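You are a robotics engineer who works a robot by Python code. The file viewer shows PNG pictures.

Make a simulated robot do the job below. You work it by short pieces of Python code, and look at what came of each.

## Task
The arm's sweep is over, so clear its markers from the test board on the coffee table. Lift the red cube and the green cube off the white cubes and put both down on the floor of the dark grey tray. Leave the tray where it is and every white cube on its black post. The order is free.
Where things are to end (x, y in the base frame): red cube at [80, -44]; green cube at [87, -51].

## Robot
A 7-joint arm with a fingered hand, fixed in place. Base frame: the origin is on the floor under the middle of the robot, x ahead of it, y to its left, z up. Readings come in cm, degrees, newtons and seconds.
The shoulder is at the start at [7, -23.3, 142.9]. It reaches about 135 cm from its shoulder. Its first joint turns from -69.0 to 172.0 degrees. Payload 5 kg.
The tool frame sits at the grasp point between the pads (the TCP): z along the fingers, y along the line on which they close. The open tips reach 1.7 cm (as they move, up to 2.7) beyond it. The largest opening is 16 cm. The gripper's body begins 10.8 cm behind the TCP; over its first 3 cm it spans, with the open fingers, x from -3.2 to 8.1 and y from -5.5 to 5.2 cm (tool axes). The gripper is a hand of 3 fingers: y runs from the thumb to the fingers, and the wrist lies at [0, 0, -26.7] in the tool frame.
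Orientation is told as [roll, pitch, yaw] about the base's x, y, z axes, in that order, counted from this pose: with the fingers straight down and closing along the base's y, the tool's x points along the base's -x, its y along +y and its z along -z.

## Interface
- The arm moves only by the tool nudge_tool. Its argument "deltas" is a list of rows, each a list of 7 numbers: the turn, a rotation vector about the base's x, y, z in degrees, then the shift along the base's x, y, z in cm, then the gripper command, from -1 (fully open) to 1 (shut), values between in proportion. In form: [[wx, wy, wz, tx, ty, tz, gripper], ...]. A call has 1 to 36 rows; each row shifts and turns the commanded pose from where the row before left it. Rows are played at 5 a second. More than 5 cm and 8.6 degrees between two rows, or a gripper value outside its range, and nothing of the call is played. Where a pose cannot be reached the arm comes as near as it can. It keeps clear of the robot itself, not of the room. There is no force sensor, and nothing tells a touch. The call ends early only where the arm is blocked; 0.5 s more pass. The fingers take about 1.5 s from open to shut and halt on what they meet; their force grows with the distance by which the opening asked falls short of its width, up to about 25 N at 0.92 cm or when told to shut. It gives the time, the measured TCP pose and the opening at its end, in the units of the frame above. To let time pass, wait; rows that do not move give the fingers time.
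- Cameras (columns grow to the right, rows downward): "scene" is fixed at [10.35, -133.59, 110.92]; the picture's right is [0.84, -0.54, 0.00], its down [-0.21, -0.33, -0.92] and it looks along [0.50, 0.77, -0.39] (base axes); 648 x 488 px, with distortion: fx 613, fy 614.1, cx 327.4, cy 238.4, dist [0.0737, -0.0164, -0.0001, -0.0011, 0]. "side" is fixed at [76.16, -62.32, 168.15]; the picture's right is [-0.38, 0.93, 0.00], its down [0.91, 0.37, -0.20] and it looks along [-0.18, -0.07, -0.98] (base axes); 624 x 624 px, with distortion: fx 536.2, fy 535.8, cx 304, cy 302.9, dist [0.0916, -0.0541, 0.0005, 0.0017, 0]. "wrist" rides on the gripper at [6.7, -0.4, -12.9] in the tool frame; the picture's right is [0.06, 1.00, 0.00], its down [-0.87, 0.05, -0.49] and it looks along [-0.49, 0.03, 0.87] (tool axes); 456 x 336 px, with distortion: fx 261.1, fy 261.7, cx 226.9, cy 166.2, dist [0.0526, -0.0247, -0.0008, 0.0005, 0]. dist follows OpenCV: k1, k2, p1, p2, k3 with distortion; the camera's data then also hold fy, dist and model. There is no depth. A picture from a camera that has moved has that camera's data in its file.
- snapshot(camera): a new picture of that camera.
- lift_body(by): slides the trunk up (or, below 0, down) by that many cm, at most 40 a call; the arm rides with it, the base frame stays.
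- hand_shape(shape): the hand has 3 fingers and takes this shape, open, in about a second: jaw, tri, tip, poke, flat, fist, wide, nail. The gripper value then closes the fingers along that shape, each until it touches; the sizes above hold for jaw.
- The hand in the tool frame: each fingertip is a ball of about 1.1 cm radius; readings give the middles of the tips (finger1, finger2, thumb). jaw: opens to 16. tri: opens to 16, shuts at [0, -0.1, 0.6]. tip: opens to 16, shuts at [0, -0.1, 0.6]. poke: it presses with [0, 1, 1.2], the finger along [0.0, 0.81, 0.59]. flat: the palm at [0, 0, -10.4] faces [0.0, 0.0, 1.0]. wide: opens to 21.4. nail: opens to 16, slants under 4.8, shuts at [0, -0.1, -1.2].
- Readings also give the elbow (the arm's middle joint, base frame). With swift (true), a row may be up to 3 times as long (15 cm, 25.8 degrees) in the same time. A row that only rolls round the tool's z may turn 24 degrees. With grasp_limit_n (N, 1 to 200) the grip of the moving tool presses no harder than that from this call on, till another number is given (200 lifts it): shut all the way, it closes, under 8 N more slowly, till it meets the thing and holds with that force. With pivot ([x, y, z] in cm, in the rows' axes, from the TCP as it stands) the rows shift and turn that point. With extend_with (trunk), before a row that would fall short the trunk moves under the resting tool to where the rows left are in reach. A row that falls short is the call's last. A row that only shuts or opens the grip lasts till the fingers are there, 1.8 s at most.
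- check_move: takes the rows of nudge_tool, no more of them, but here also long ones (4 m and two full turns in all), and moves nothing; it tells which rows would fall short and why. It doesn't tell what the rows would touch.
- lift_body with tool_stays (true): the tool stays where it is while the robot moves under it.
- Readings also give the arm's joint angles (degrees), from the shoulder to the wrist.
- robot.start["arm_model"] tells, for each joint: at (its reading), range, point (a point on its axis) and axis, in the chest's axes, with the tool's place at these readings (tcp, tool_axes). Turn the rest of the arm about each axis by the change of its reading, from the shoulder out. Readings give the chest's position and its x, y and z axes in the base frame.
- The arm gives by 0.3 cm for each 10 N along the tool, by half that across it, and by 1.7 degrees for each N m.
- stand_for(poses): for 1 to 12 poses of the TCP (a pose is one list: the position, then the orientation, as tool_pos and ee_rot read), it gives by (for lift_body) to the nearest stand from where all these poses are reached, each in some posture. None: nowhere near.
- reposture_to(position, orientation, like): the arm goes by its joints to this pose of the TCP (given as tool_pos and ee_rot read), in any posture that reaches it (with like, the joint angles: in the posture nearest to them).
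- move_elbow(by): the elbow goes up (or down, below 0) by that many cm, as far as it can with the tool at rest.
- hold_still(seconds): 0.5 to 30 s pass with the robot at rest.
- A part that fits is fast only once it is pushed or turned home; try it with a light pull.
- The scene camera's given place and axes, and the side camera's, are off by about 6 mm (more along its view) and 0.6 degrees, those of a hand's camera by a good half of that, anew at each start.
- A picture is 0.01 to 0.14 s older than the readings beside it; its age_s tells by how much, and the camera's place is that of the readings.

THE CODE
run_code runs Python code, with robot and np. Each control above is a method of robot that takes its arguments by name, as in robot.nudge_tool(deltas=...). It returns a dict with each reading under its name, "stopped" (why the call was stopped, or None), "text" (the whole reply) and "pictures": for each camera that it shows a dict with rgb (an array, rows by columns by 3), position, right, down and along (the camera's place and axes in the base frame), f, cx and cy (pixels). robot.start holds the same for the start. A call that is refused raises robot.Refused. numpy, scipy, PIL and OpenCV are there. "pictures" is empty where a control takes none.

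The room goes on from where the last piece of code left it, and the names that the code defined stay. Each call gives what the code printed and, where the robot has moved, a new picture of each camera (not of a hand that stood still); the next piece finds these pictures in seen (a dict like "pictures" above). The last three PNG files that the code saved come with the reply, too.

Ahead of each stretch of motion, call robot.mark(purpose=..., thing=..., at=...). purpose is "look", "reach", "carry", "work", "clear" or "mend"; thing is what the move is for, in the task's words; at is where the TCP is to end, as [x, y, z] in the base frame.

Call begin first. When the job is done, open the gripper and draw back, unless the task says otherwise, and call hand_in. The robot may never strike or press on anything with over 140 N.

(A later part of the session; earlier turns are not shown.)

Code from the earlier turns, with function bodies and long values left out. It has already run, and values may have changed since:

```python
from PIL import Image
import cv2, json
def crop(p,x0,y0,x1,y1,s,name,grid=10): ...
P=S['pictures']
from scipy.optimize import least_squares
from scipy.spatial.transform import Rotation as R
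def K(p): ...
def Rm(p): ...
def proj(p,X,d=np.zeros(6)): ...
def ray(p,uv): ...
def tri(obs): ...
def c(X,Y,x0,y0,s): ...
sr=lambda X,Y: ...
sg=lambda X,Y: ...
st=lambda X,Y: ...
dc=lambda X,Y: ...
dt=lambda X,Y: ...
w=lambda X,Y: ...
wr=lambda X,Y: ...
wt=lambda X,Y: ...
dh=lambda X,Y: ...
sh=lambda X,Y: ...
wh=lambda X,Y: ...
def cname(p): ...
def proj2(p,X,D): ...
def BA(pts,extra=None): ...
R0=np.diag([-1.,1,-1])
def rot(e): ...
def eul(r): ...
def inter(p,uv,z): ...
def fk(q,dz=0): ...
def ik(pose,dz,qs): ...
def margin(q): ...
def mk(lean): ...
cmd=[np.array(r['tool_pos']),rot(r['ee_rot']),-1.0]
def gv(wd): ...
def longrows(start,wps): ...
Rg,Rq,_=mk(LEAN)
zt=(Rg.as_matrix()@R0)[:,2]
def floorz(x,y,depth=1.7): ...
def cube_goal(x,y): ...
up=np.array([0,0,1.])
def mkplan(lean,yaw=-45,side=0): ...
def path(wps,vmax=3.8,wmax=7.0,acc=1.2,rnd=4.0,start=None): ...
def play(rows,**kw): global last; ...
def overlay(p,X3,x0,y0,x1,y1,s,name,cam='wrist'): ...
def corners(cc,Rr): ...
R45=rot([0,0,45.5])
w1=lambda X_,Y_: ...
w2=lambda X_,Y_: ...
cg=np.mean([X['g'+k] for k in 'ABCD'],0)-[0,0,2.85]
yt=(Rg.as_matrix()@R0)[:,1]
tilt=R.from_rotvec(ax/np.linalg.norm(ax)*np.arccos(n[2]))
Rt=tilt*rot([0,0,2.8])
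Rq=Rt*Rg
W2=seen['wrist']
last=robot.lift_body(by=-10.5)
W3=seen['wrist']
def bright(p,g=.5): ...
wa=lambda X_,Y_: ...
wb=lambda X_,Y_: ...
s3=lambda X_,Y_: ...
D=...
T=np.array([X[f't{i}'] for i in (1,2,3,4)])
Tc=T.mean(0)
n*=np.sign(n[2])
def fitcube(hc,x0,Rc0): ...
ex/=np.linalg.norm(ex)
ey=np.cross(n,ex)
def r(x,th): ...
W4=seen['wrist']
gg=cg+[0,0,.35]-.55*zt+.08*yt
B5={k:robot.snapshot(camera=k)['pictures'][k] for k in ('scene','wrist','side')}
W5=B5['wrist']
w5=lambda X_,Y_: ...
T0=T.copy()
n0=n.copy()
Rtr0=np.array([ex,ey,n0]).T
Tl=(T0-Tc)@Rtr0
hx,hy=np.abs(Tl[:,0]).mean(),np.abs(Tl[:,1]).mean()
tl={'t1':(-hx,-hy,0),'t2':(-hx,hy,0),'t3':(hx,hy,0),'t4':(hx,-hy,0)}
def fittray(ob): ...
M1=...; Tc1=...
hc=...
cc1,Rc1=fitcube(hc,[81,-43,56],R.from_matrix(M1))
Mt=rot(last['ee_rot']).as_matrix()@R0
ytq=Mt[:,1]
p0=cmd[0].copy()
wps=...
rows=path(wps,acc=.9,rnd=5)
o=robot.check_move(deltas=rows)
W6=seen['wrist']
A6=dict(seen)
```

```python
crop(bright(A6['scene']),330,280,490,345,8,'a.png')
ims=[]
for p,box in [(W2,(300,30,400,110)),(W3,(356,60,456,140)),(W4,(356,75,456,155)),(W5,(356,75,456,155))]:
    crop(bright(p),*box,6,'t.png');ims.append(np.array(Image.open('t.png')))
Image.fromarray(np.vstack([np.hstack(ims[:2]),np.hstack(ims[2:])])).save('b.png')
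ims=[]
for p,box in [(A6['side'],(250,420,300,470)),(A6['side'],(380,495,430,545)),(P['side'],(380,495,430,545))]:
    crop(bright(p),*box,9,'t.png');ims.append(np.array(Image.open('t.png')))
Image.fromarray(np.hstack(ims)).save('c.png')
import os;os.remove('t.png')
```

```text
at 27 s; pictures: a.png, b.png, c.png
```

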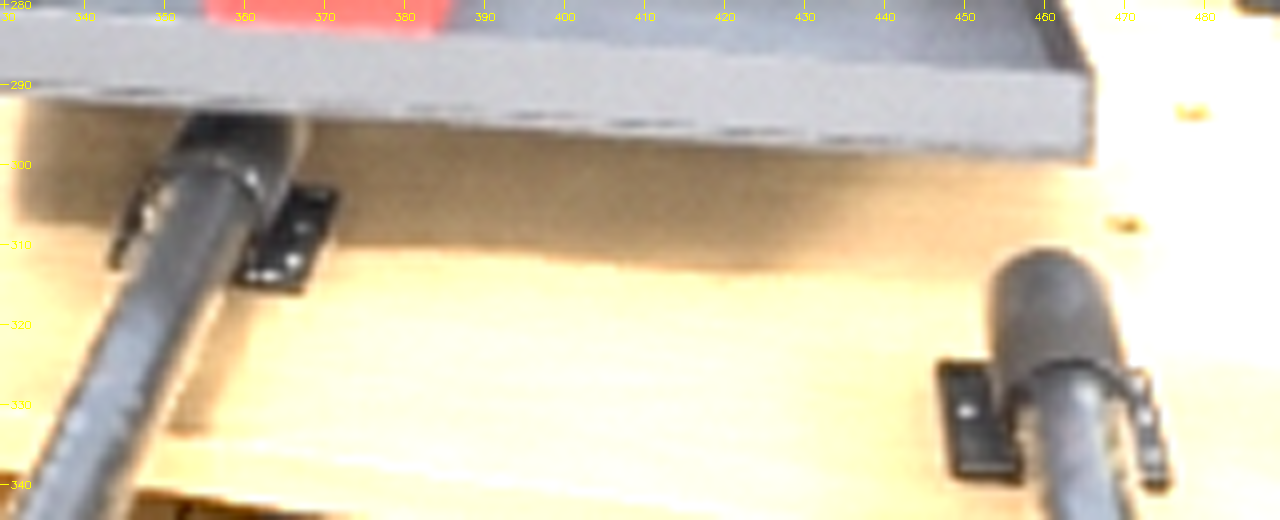

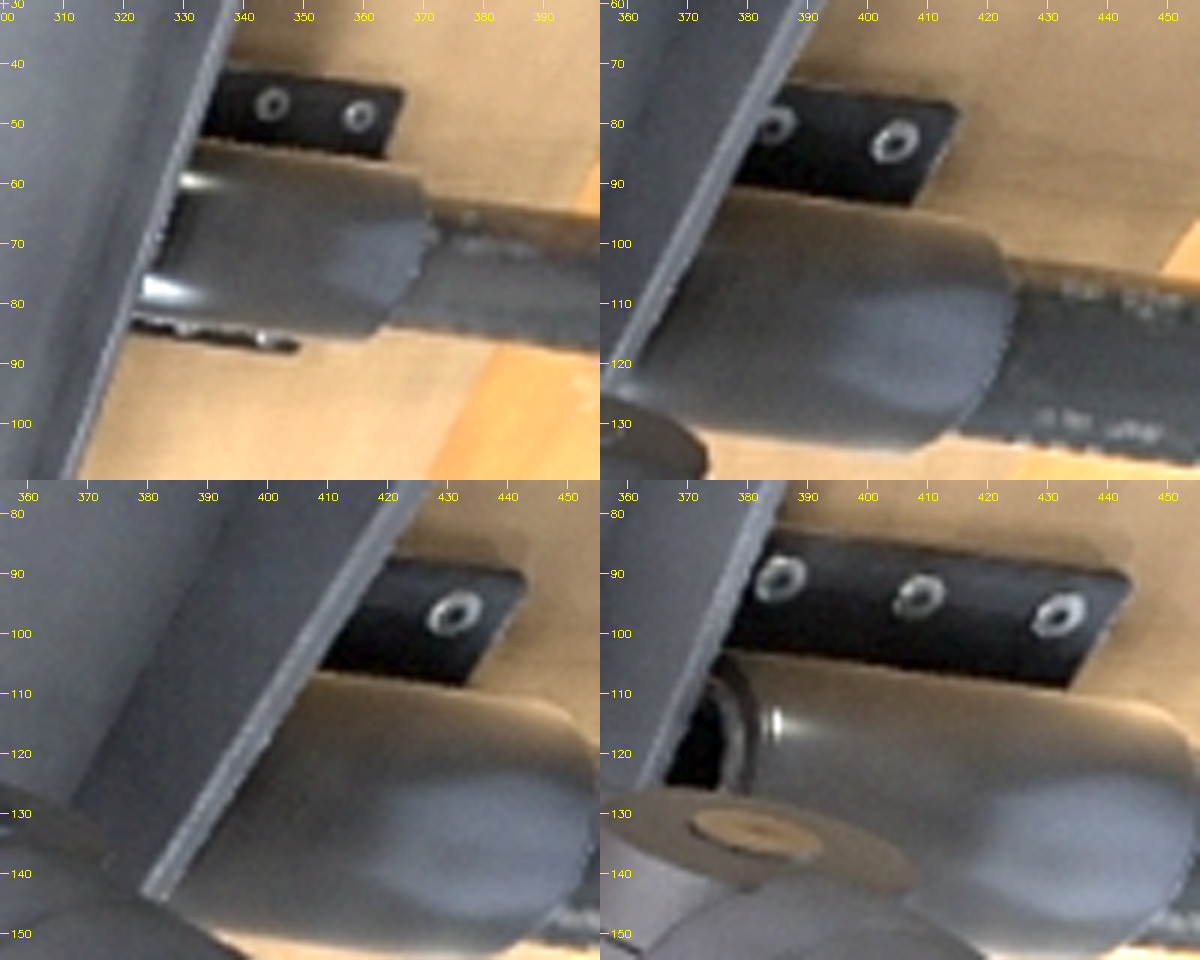

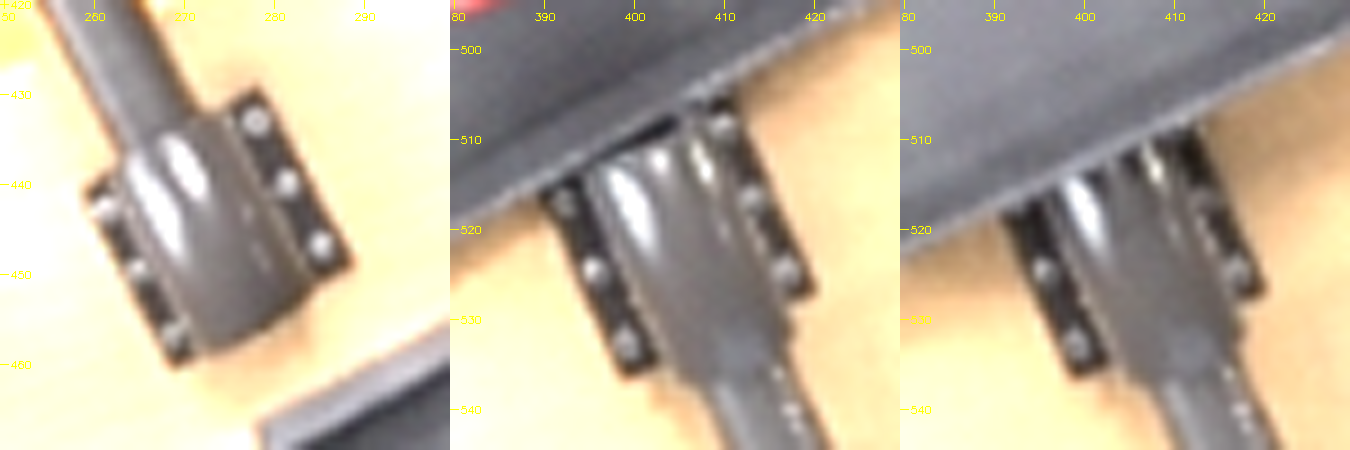

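```python
def tri2(obs):
    s=least_squares(lambda x:np.concatenate([proj2(p,x,D)[0]-uv for p,uv in obs]),tri(obs)[0]);return s.x,s.fun.round(1)
L2,e=tri2([(W5,(381.3,122.8)),(P['side'],(401.8,510.8))]);print('b2 lip',L2,e)
Lg,e=tri2([(P['scene'],(460.1,310.5)),(P['side'],(277.8,457.3))]);print('green lip',Lg,e)
Og,e=tri2([(P['scene'],c(1068,362,330,280,8)),(P['side'],c(165,132,250,420,9))]);print('green outer',Og,e)
def inter2(p,uv,z): return least_squares(lambda x:proj2(p,[x[0],x[1],z],D)[0]-uv,[80,-50]).x
O1=np.r_[inter2(P['scene'],c(215,156,330,280,8),Og[2]),Og[2]];L1=O1+Lg-Og;print('b1',O1,L1)
for nm,Q in [('b2',L2),('b1 lip',L1),('b1 outer',O1),('green lip',Lg)]:
    print(nm,'before',((Q-Tc)@Rtr0).round(2),'now',((Q-Tc1)@M1).round(2))
print(hx,hy)
```

```text
b2 lip [ 86.46051593 -36.10686474  52.4308046 ] [-0.6  0.1  1.8  0.9]
green lip [ 86.08243798 -63.40045822  53.58518562] [ 0.9  0.   0.9 -0.3]
green outer [ 82.79408222 -67.22142393  53.54290427] [-0.2 -0.  -0.2  0.1]
b1 [ 72.17676544 -49.15965082  53.54290427] [ 75.4651212  -45.3386851   53.58518562]
b2 before [-5.07 10.25 -2.52] now [-4.99  9.98  0.52]
b1 lip before [-7.26 -3.98 -2.34] now [-7.28 -4.   -2.06]
b1 outer before [-7.16 -9.02 -2.6 ] now [-7.28 -8.85 -3.42]
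green lip before [ 12.48 -10.5    0.24] now [ 12.55 -10.5   -3.88]
13.422126571918405 9.394129611449237
at 27 s; pictures: none, as the robot has not moved
```

```python
w6=lambda X_,Y_:(W6,c(X_,Y_,160,30,6))
hc={'A':[w6(118,392)],'B':[w6(624,428)],'C':[w6(556,792)],'D':[w6(145,765)],'Ab':[w6(180,172)],'Bb':[w6(595,207)]}
cg2,Rcg=fitcube(hc,cg,rot([0,0,-45]));print(cg,cg2,eul(Rcg))
gg=cg2+[0,0,.35]-.55*zt+.08*yt
cmd[0]=np.array(last['tool_pos'])
rows=path([(gg,Rg,gv(8.5))],vmax=2.5,acc=.8)+[[0,0,0,0,0,0,1.0]]
assert np.linalg.norm(cg2-cg)<.8
robot.mark(purpose='reach',thing='green cube',at=[float(v) for v in gg])
play(rows,grasp_limit_n=12)
```

```text
[  53.   -104.2    74.84   -0.09   -0.37   -0.02    2.84] [-0.1 -0.1  0.1  0.1 -0.  -0.1 -0.1 -0.1  0.   0.3 -0.  -0.2  0. ]
[  53.0729108  -104.04288998   75.05836924] [  52.99670343 -104.20191465   74.83516133] [  0.1973982   -0.3282547  -45.02050112]
8 rows; stopped None
time_s: 30.2
tool_pos: [52.68, -104.0, 75.71]
ee_rot: [-0.4, -15.9, -44.7]
grip_width: 5.24
shape: jaw
fingertips: [[1.48, 3.81, 0.7], [-1.53, 3.77, 0.75], [0.0, -3.85, 0.41]]
joint angles: [6.7, 110.7, -26.1, 79.1, -61.3, 14.3, 35.5]
elbow: [8.2, -76.35, 118.87]
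joints allow a turn about the tool's z of: [140.0, -270.0]
trunk travel left (down, up): [-39.4, 54.6]
chest position: [0.2, -0.77, 100.28]
chest axes: [[1.0, 0.0, -0.0019], [0.0, 1.0, 0.0072], [0.0019, -0.0072, 1.0]]
cmd [  52.95 -104.04   75.71] [  0. -16. -45.]
at 30 s; pictures: scene, wrist, side
```

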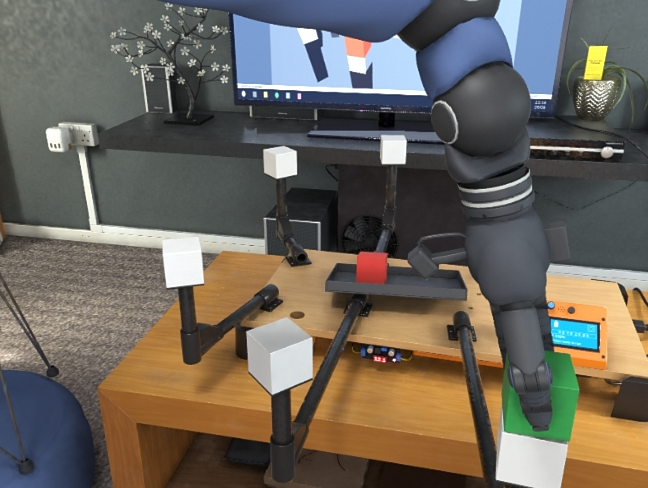

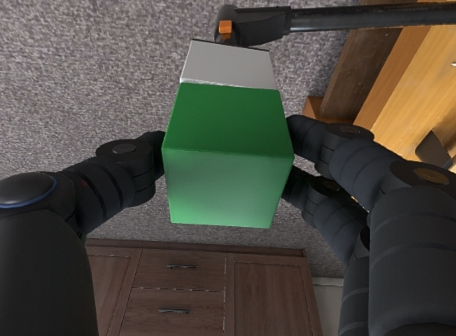

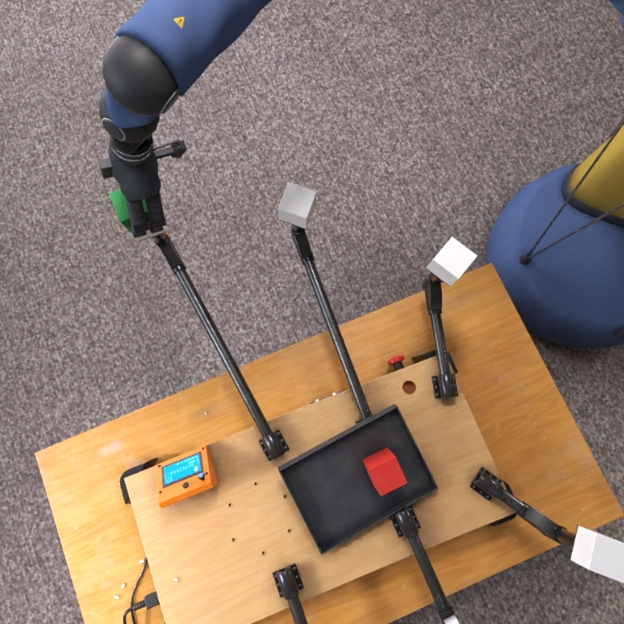

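```python
hold=np.array(last['tool_pos'])-cg2
pg=cube_goal(87,-51)+Rt.apply(hold); print(pg)
rows=path([(cmd[0]+8*up,Rg,1),(pg+[-1.5,-3,15],Rq,1),(pg+5*up,Rq,1)],rnd=5,acc=.9)
fin=longrows([pg+5*up,Rq],[(pg-.5*up,Rq,1)])
o=robot.check_move(deltas=rows+fin);print(o['text'],len(rows))
if 'every row' in o['text']:
    robot.mark(purpose='carry',thing='green cube',at=[float(v) for v in pg])
    play(rows)
```

```text
[ 86.80055202 -50.86504004  56.06351488]
every row is in reach
fingertips at the last pose, as now bent (base frame): [[88.3, -47.1, 54.4], [90.5, -49.0, 54.8], [84.3, -53.7, 55.2]] 25
25 rows; stopped None
time_s: 35.6
tool_pos: [86.91, -50.7, 60.93]
ee_rot: [-3.0, -7.6, -41.4]
grip_width: 5.25
shape: jaw
fingertips: [[1.54, 3.81, 0.57], [-1.48, 3.71, 0.53], [0.0, -3.85, 0.41]]
joint angles: [-60.6, 143.1, 28.5, 85.9, -51.3, 17.7, 86.6]
elbow: [48.75, -55.5, 119.87]
joints allow a turn about the tool's z of: [90.0, -260.0]
trunk travel left (down, up): [-39.4, 54.6]
chest position: [0.54, -0.47, 100.4]
chest axes: [[1.0, 0.0001, -0.005], [0.0, 1.0, 0.0047], [0.005, -0.0047, 1.0]]
cmd [ 86.8  -50.87  61.06] [ -3.   -7.8 -41.6]
at 36 s; pictures: scene, wrist, side
```

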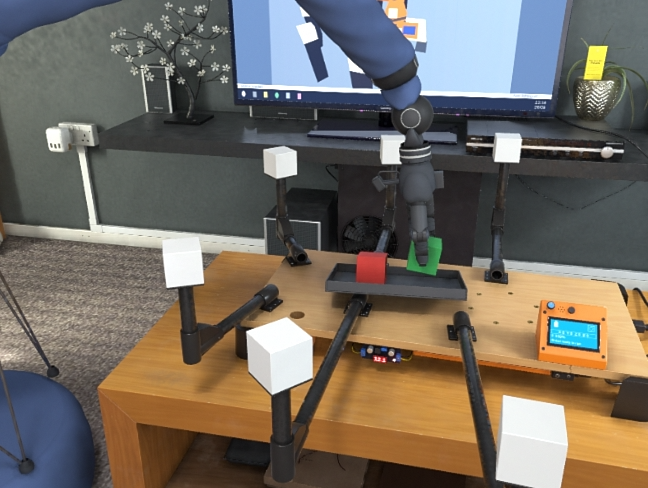

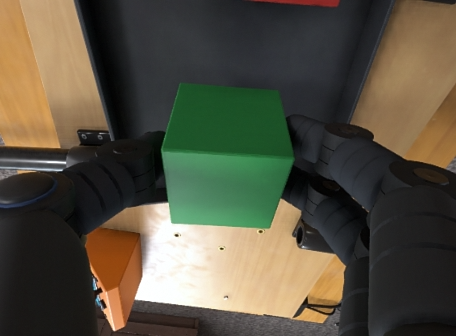

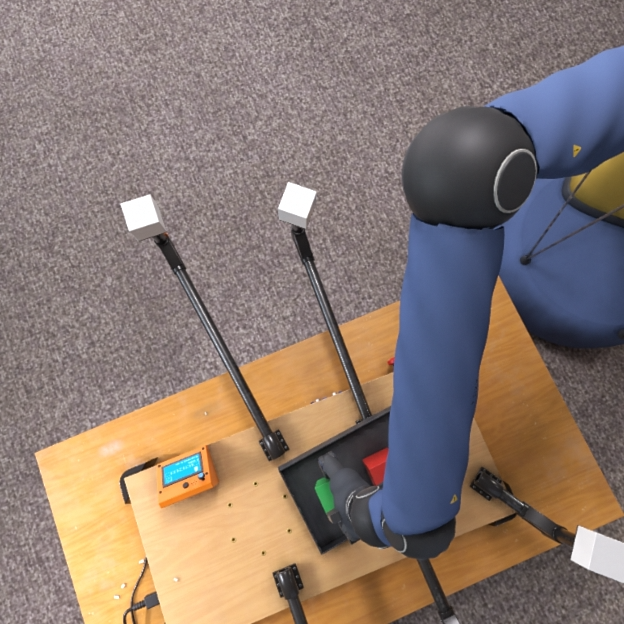

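```python
W7=seen['wrist'];A7=dict(seen)
crop(W7,150,70,310,240,6,'a.png')
crop(A7['scene'],390,220,470,300,11,'b.png')
```

```text
at 36 s; pictures: a.png, b.png
```

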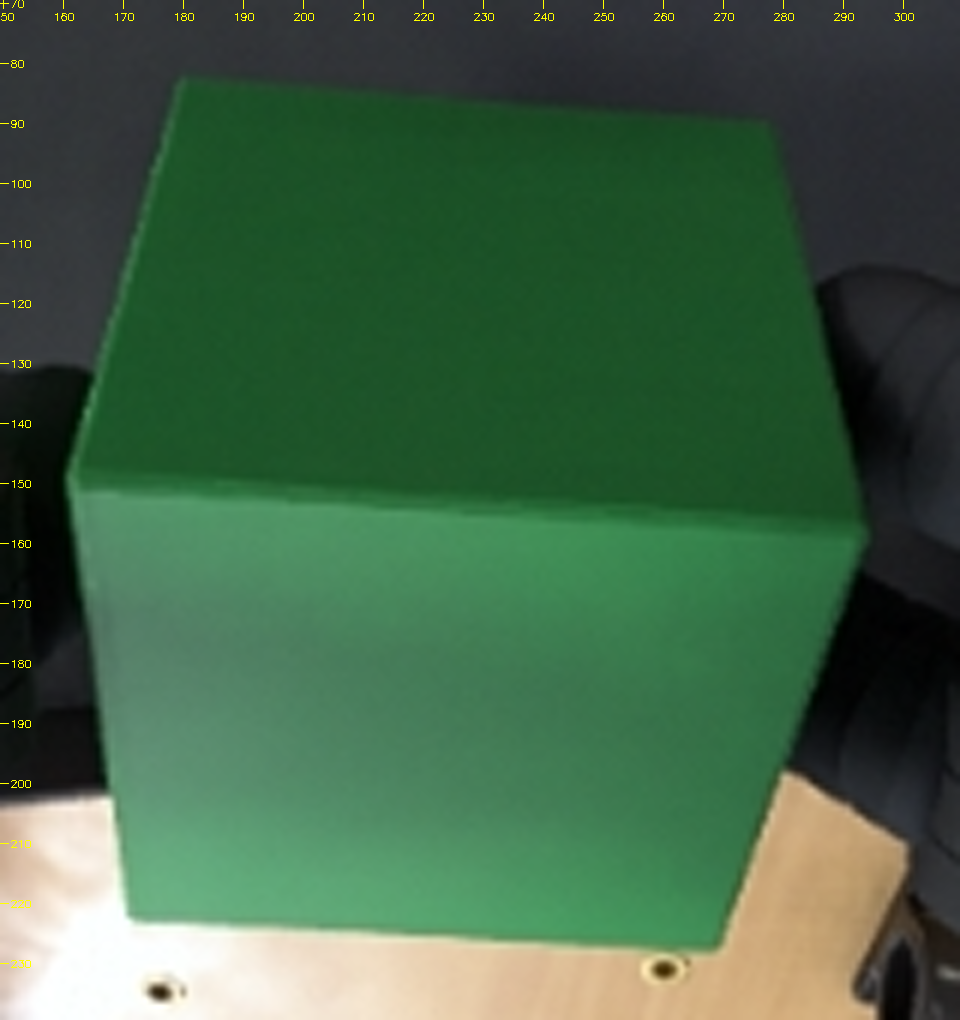

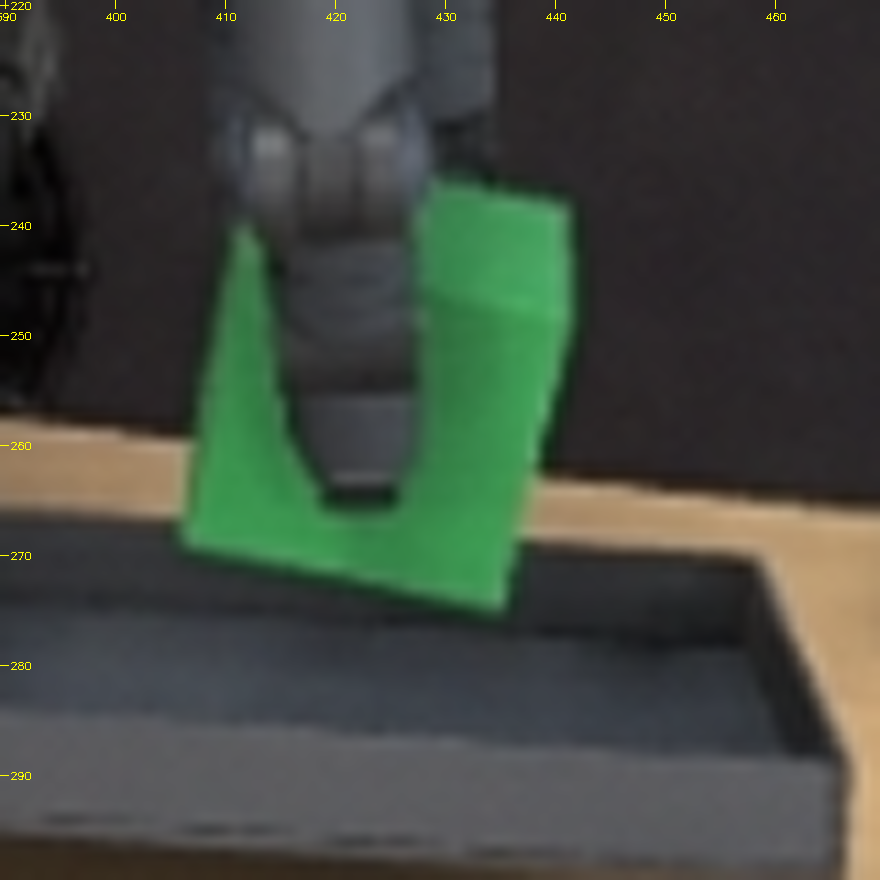

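```python
w7=lambda X_,Y_:(W7,c(X_,Y_,150,70,6)); s7=lambda X_,Y_:(P['scene'],c(X_,Y_,390,220,11))
hc={'A':[w7(66,480)],'B':[w7(869,532)],'C':[w7(721,951),s7(573,203)],'D':[w7(128,921),s7(576,320)],'Ab':[w7(178,76),s7(181,544)],'Bb':[w7(771,122)],'Db':[s7(506,613)]}
cc,Rc=fitcube(hc,[87,-51,60],tilt*rot([0,0,-41.8]))
print('axis',Rc.apply(up),n0,'gap now',((corners(cc,Rc)-Tc1)@M1[:,2]+1.7)[::2].round(2),'gap first pose',((corners(cc,Rc)-Tc)@n0+1.7)[::2].round(2))
goal=cube_goal(87,-51.1);print(goal,goal-cc)
cmd[0]=np.array(last['tool_pos'])
pg=cmd[0]+goal-cc
d=pg-cmd[0]
fr=np.array([.6,1.,.8,.5,.35,.3,.3,.3,.25,.25,.2,.1]);fr/=fr.sum()
lat=np.array([.3,.45,.25]+[0]*9)
rows=[[0,0,0,float(d[0]*l),float(d[1]*l),float(d[2]*f),1.0] for f,l in zip(fr,lat)]
o=robot.check_move(deltas=rows);print(o['text'])
if 'every row' in o['text'] and abs(d[2]+4.9)<.6:
    robot.mark(purpose='carry',thing='green cube',at=[float(v) for v in pg])
    play(rows)
```

```text
[ 87.2  -50.87  60.11  -0.17   0.23  -0.84   2.86] [ 0.1  0.2 -0.2 -0.1 -0.4  0.3 -1.3  0.8  0.4  0.3 -1.3  0.2  0.2  0.5
 -0.5  0.4 -0.   0.1 -1.3  0.1  1. ]
axis [ 0.14347454 -0.05579321  0.98808004] [ 0.13877932 -0.06118351  0.98843152] gap now [3.89 5.07 3.04 4.21] gap first pose [4.95 4.91 4.95 4.91]
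[ 87.         -51.1         55.13622797] [-0.20437794 -0.22897261 -4.97146023]
every row is in reach
fingertips at the last pose, as now bent (base frame): [[88.0, -47.3, 55.0], [90.2, -49.3, 55.4], [84.1, -53.9, 55.7]]
12 rows; stopped None
time_s: 38.4
tool_pos: [86.57, -51.03, 55.98]
ee_rot: [-3.0, -7.7, -41.5]
grip_width: 5.25
shape: jaw
fingertips: [[1.54, 3.81, 0.57], [-1.48, 3.71, 0.53], [0.0, -3.85, 0.41]]
joint angles: [-64.5, 143.0, 28.5, 84.9, -48.7, 15.5, 87.0]
elbow: [49.96, -55.72, 117.05]
joints allow a turn about the tool's z of: [80.0, -260.0]
trunk travel left (down, up): [-39.4, 54.6]
chest position: [0.54, -0.47, 100.4]
chest axes: [[1.0, 0.0, -0.0049], [0.0, 1.0, 0.0047], [0.0049, -0.0047, 1.0]]
cmd [ 86.71 -50.93  55.96] [ -3.   -7.8 -41.6]
at 38 s; pictures: scene, wrist, side
```

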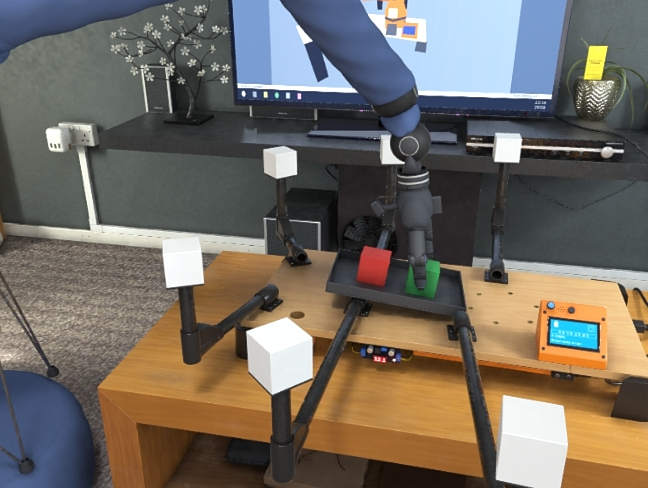

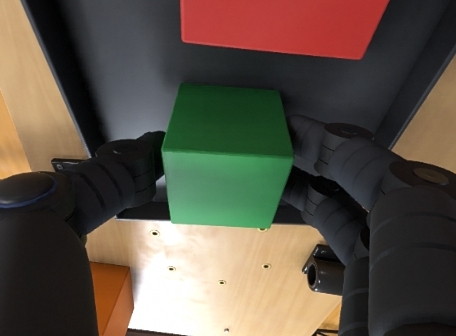

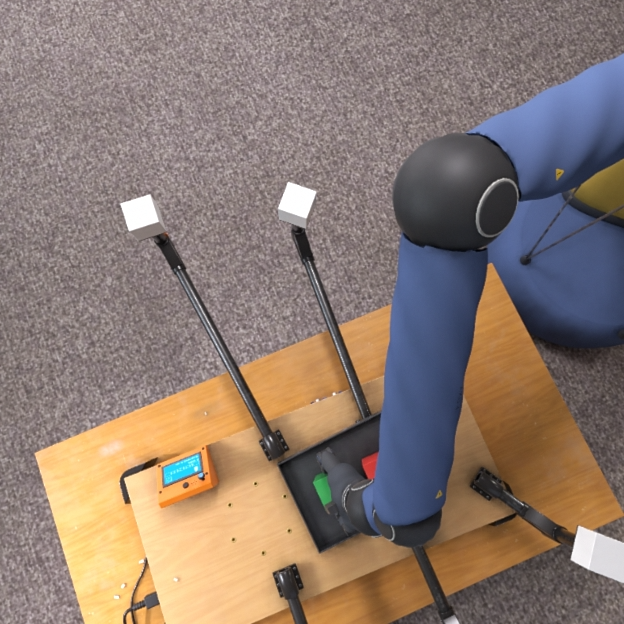

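```python
robot.mark(purpose='clear',thing='green cube',at=[float(v) for v in cmd[0]+18*up+[-3,0,0]])
play([[0,0,0,0,0,0,gv(9.5)]])
```

```text
1 rows; stopped None
time_s: 39.8
tool_pos: [86.57, -51.03, 56.0]
ee_rot: [-3.0, -7.7, -41.5]
grip_width: 9.4
shape: jaw
fingertips: [[1.58, 5.82, 0.66], [-1.51, 5.8, 0.62], [-0.01, -5.9, 0.51]]
joint angles: [-64.5, 143.0, 28.5, 84.9, -48.7, 15.5, 87.0]
elbow: [49.96, -55.72, 117.05]
joints allow a turn about the tool's z of: [80.0, -260.0]
trunk travel left (down, up): [-39.4, 54.6]
chest position: [0.53, -0.47, 100.4]
chest axes: [[1.0, 0.0, -0.0049], [0.0, 1.0, 0.0047], [0.0049, -0.0047, 1.0]]
cmd [ 86.71 -50.93  55.96] [ -3.   -7.8 -41.6]
at 40 s; pictures: scene, wrist, side
```

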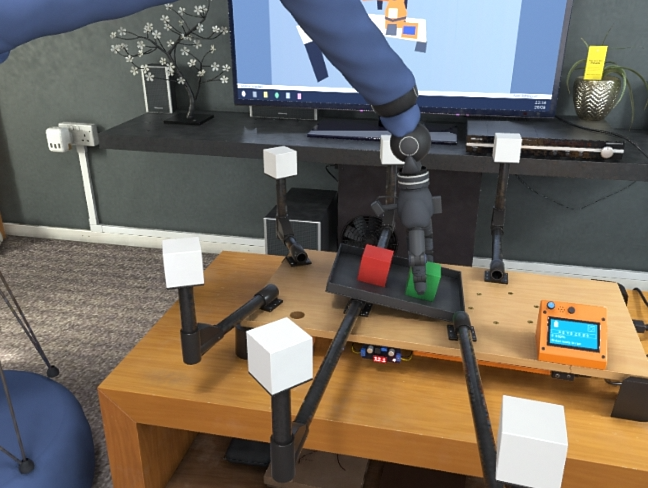

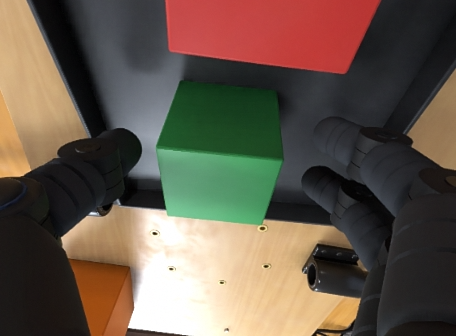

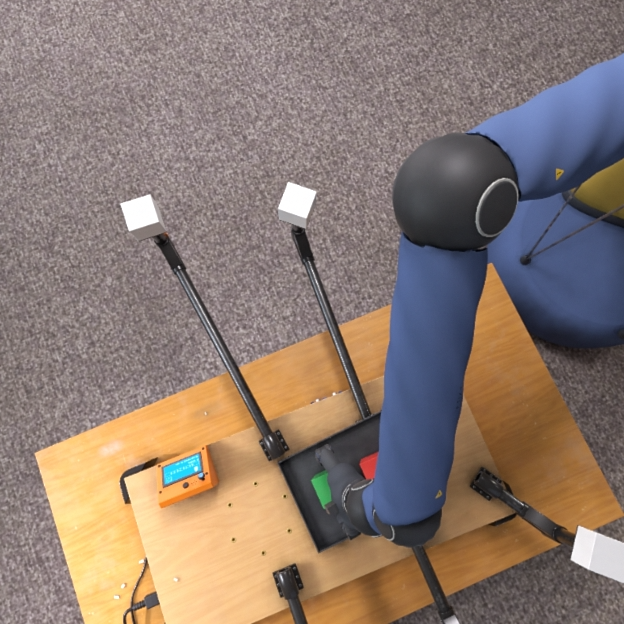

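```python
p0=cmd[0].copy()
end=p0+np.array([-3.,1,20])
rows=path([(p0+7*up+[.3,-.3,0],Rq,gv(10.5)),(end,Rq,-1)],acc=.9)
o=robot.check_move(deltas=rows);print(o['text'])
if 'every row' in o['text']:
    robot.mark(purpose='clear',thing='green cube',at=[float(v) for v in end])
    play(rows)
```

```text
every row is in reach
fingertips at the last pose, as now bent (base frame): [[86.4, -44.8, 74.8], [88.6, -46.8, 75.3], [79.7, -54.5, 75.9]]
10 rows; stopped None
time_s: 42.2
tool_pos: [83.55, -50.11, 76.12]
ee_rot: [-3.0, -7.7, -41.5]
grip_width: 15.97
shape: jaw
fingertips: [[1.5, 9.08, 0.55], [-1.43, 9.13, 0.61], [-0.03, -9.13, 0.52]]
joint angles: [-47.3, 141.1, 29.2, 92.0, -60.8, 22.5, 84.9]
elbow: [41.93, -57.01, 128.3]
joints allow a turn about the tool's z of: [90.0, -260.0]
trunk travel left (down, up): [-39.4, 54.6]
chest position: [0.49, -0.47, 100.35]
chest axes: [[1.0, 0.0, -0.0045], [0.0, 1.0, 0.0047], [0.0045, -0.0047, 1.0]]
cmd [ 83.71 -49.93  75.96] [ -3.   -7.8 -41.6]
at 42 s; pictures: scene, wrist, side
```

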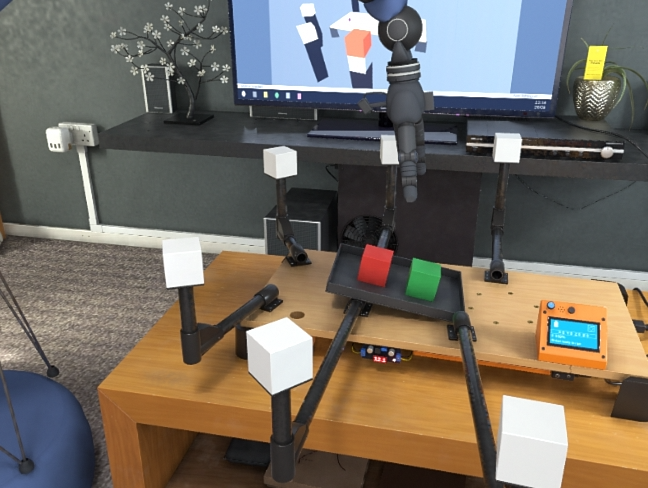

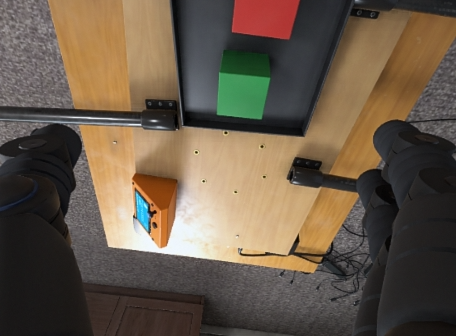

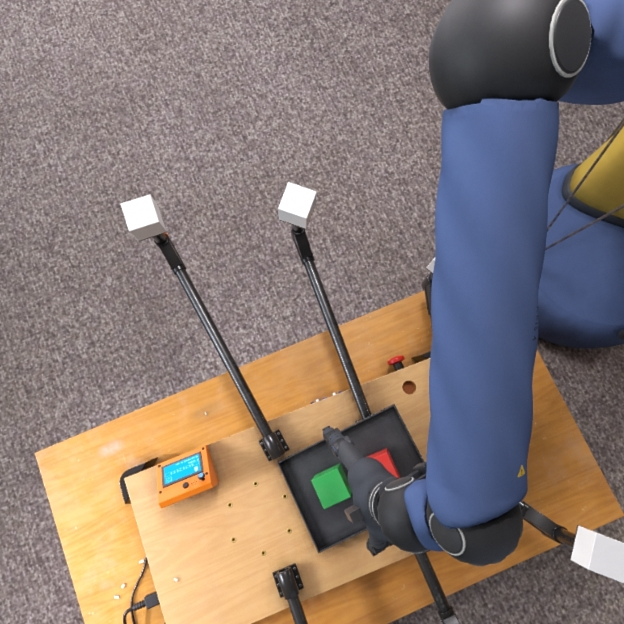

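```python
A8=dict(seen);W8=A8['wrist']
crop(bright(A8['scene']),310,230,490,340,6,'a.png')
crop(bright(W8),160,0,360,150,5,'b.png')
crop(bright(A8['side']),260,390,460,570,5,'c.png')
```

```text
at 42 s; pictures: a.png, b.png, c.png
```

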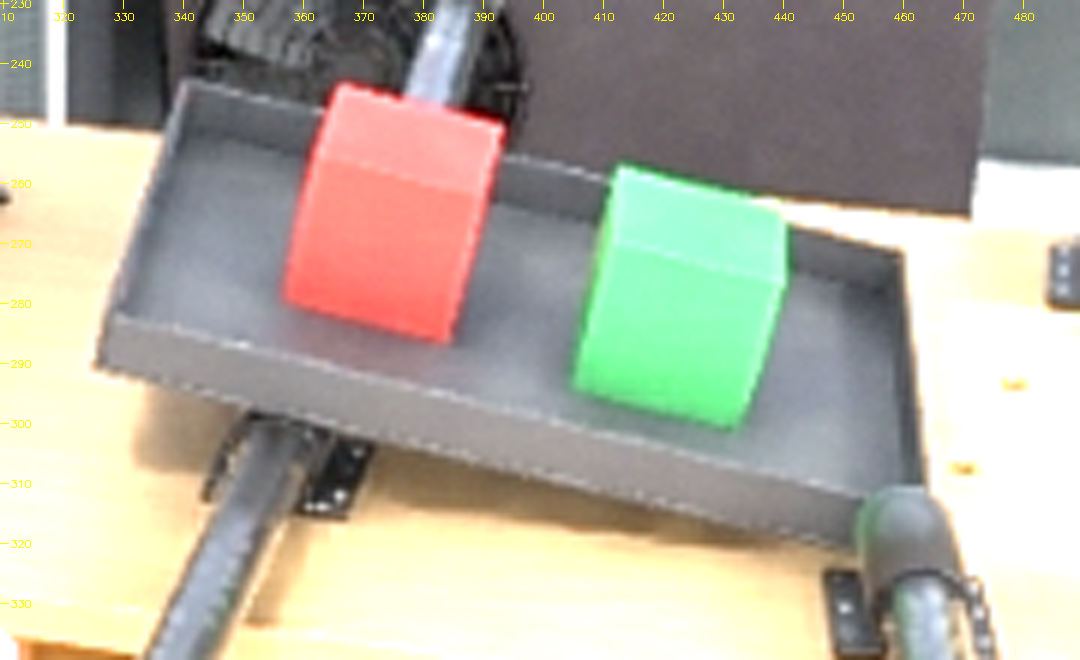

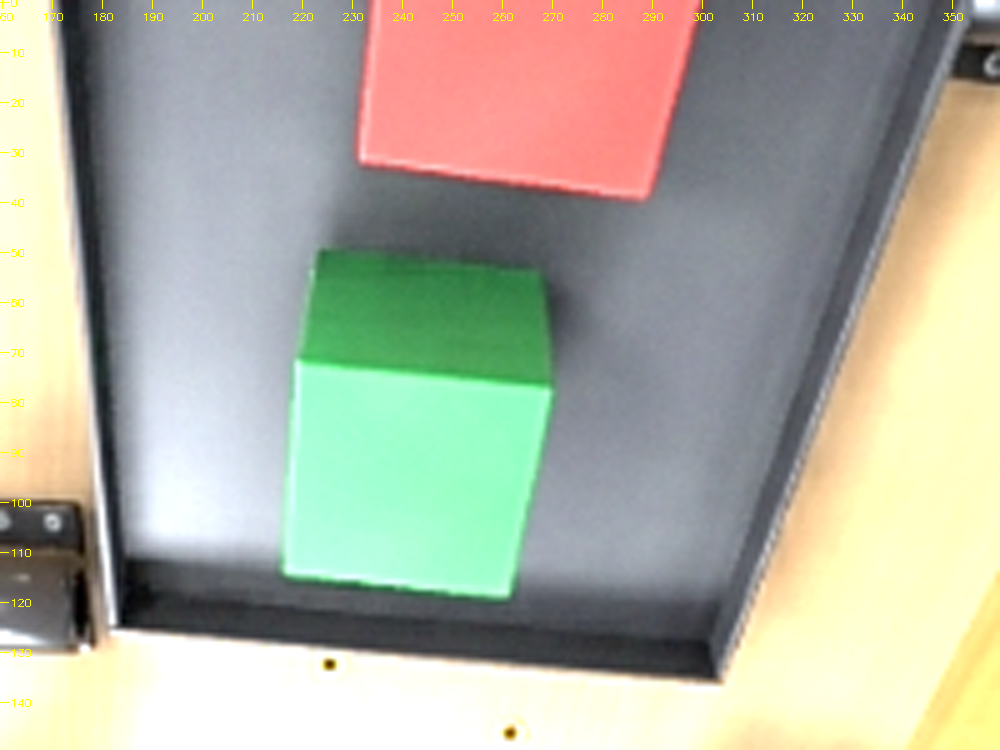

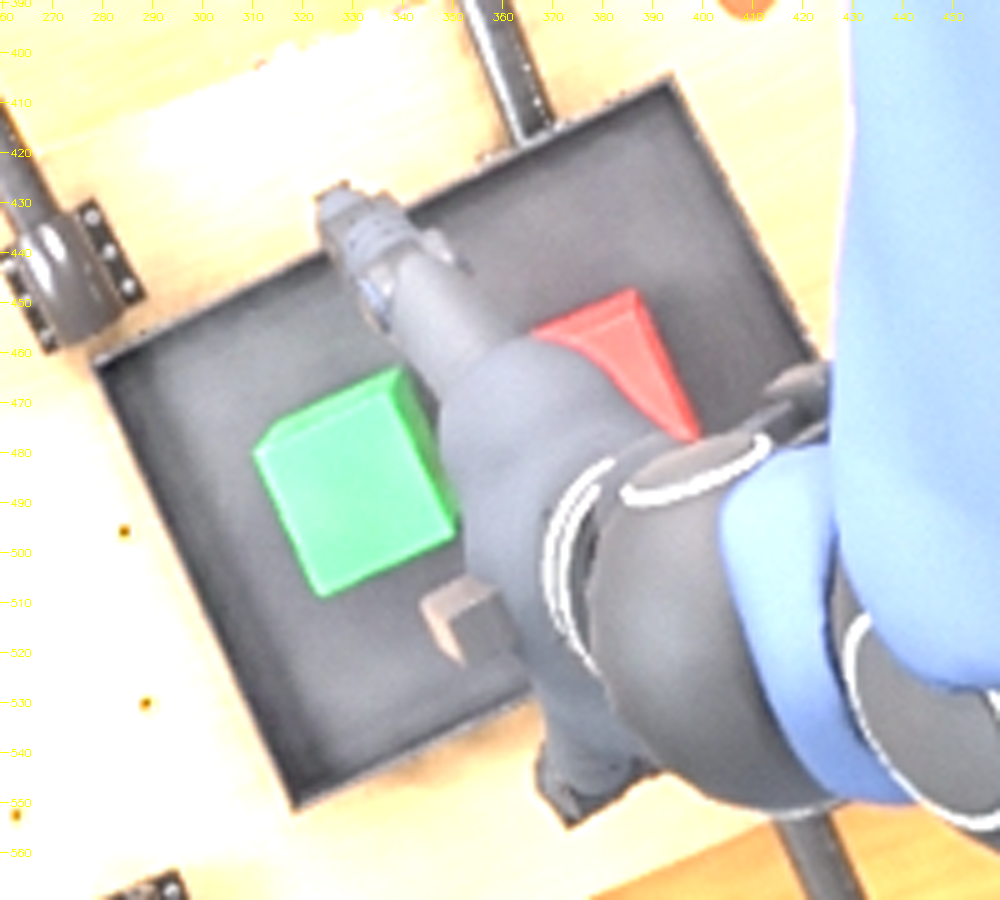

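```python
w8=lambda X_,Y_:(W8,c(X_,Y_,160,0,5))
Tc2,M2=fittray({'t1':[st(112,314),dt(672,72)],'t2':[st(186,81)],'t3':[st(904,251),dt(296,813),w8(725,684)],'t4':[dt(92,364),w8(111,629)],'t1b':[st(96,367)]})
print('tray shift',(Tc2-Tc).round(2),'turn',np.degrees(R.from_matrix(M2@Rtr0.T).magnitude()).round(1))
for nm,hc,x0 in [('green',{'A':[w8(296,360),st(611,241)],'B':[w8(553,385),st(617,163),dt(458,536)],'C':[w8(513,600),st(788,206),dt(320,599)],'D':[w8(282,575),st(782,282),dt(252,452)],'Ab':[w8(317,249),st(572,388)],'Bb':[w8(541,270)],'Db':[st(738,431)]},[87,-51,55]),
 ('red',{'B':[st(336,82)],'C':[w8(651,201),st(504,123)],'D':[w8(358,163)],'Ab':[st(282,300),dt(636,289)],'Db':[st(451,345)]},[80,-44,56])]:
    c_,R_=fitcube(hc,x0,R.from_matrix(M2));print(nm,c_.round(2),'bottom over floor',((corners(c_,R_)-Tc2)@M2[:,2]+1.7)[::2].round(2))
B={k:robot.snapshot(camera=k)['pictures'][k] for k in ('scene','wrist')}
for k in B: print(k,np.abs(cv2.GaussianBlur(B[k]['rgb'].astype(float)-A8[k]['rgb'],(0,0),1.5)).max())
```

```text
[ 83.75 -47.48  54.62   3.62  -0.15  -0.6 ] [-1.  -0.2 -0.3  0.2 -0.3 -0.3 -0.   0.  -0.5 -0.1 -0.3 -0.1 -0.6 -0.
  0.8  0.3 -0.3  0.1]
t1 [ 67.65 -45.65  57.06]
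t2 [ 80.21 -31.68  57.11]
t3 [ 99.84 -49.31  52.17]
t4 [ 87.28 -63.28  52.12]
t1b [ 67.37 -45.4   55.05]
t2b [ 79.93 -31.43  55.1 ]
t3b [ 99.56 -49.06  50.16]
t4b [ 87.   -63.03  50.11]
n [ 0.135 -0.125  0.983] 10.604346943136632
tray shift [-0.03 -0.2  -0.04] turn 3.7
[ 86.89 -51.54  54.87  -0.78  -0.21  -0.87   2.86] [ 0.2  0.5 -0.2 -0.3  0.1  0.5  0.1  0.7 -1.  -1.  -0.6 -0.5 -0.9 -0.
  0.1 -1.1  0.9  0.1  0.1 -0.3  0.9 -0.1 -0.   0.1 -0.2  0.2  0.6  0.3
  0.3 -0.2  1.1]
green [ 86.89 -51.54  54.87] bottom over floor [ 0.01 -0.01  0.08  0.05]
[ 80.52 -44.03  56.7    1.07  -0.82  -1.83   2.85] [ 0.8  0.1 -0.7 -0.5 -0.4 -0.   0.4  0.1  0.4 -0.1 -0.4  0.4 -0.5 -0.5
  0.7]
red [ 80.52 -44.03  56.7 ] bottom over floor [-0.05  0.12 -0.06  0.11]
scene 1.6334615124126315
wrist 25.665839981446595
at 42 s; pictures: none, as the robot has not moved
```

```python
import time;time.sleep(2)
B2={k:robot.snapshot(camera=k)['pictures'][k] for k in ('scene','wrist')}
for k in B2: print(k,np.abs(cv2.GaussianBlur(B2[k]['rgb'].astype(float)-B[k]['rgb'],(0,0),1.5)).max())
Image.fromarray(np.hstack([np.clip(np.abs(a['rgb'].astype(float)-b['rgb'])*5,0,255).astype(np.uint8) for a,b in [(A8['wrist'],B['wrist']),(B['wrist'],B2['wrist'])]])).save('a.png')
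```

```text
scene 1.5710098349901236
wrist 15.43962632124792
at 42 s; pictures: a.png
```

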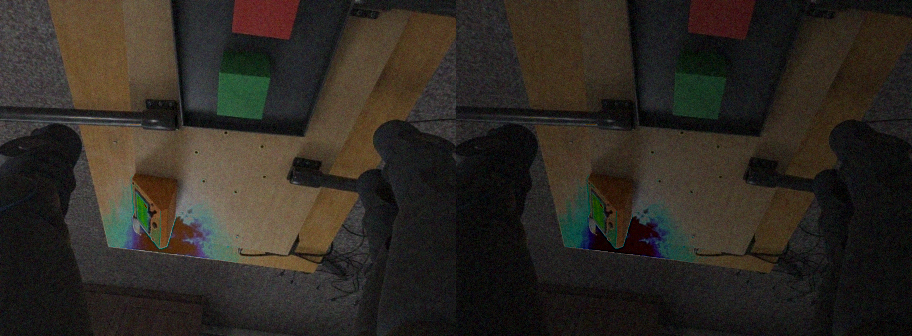

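Request:
hand_in()

```text
Handed in.
```

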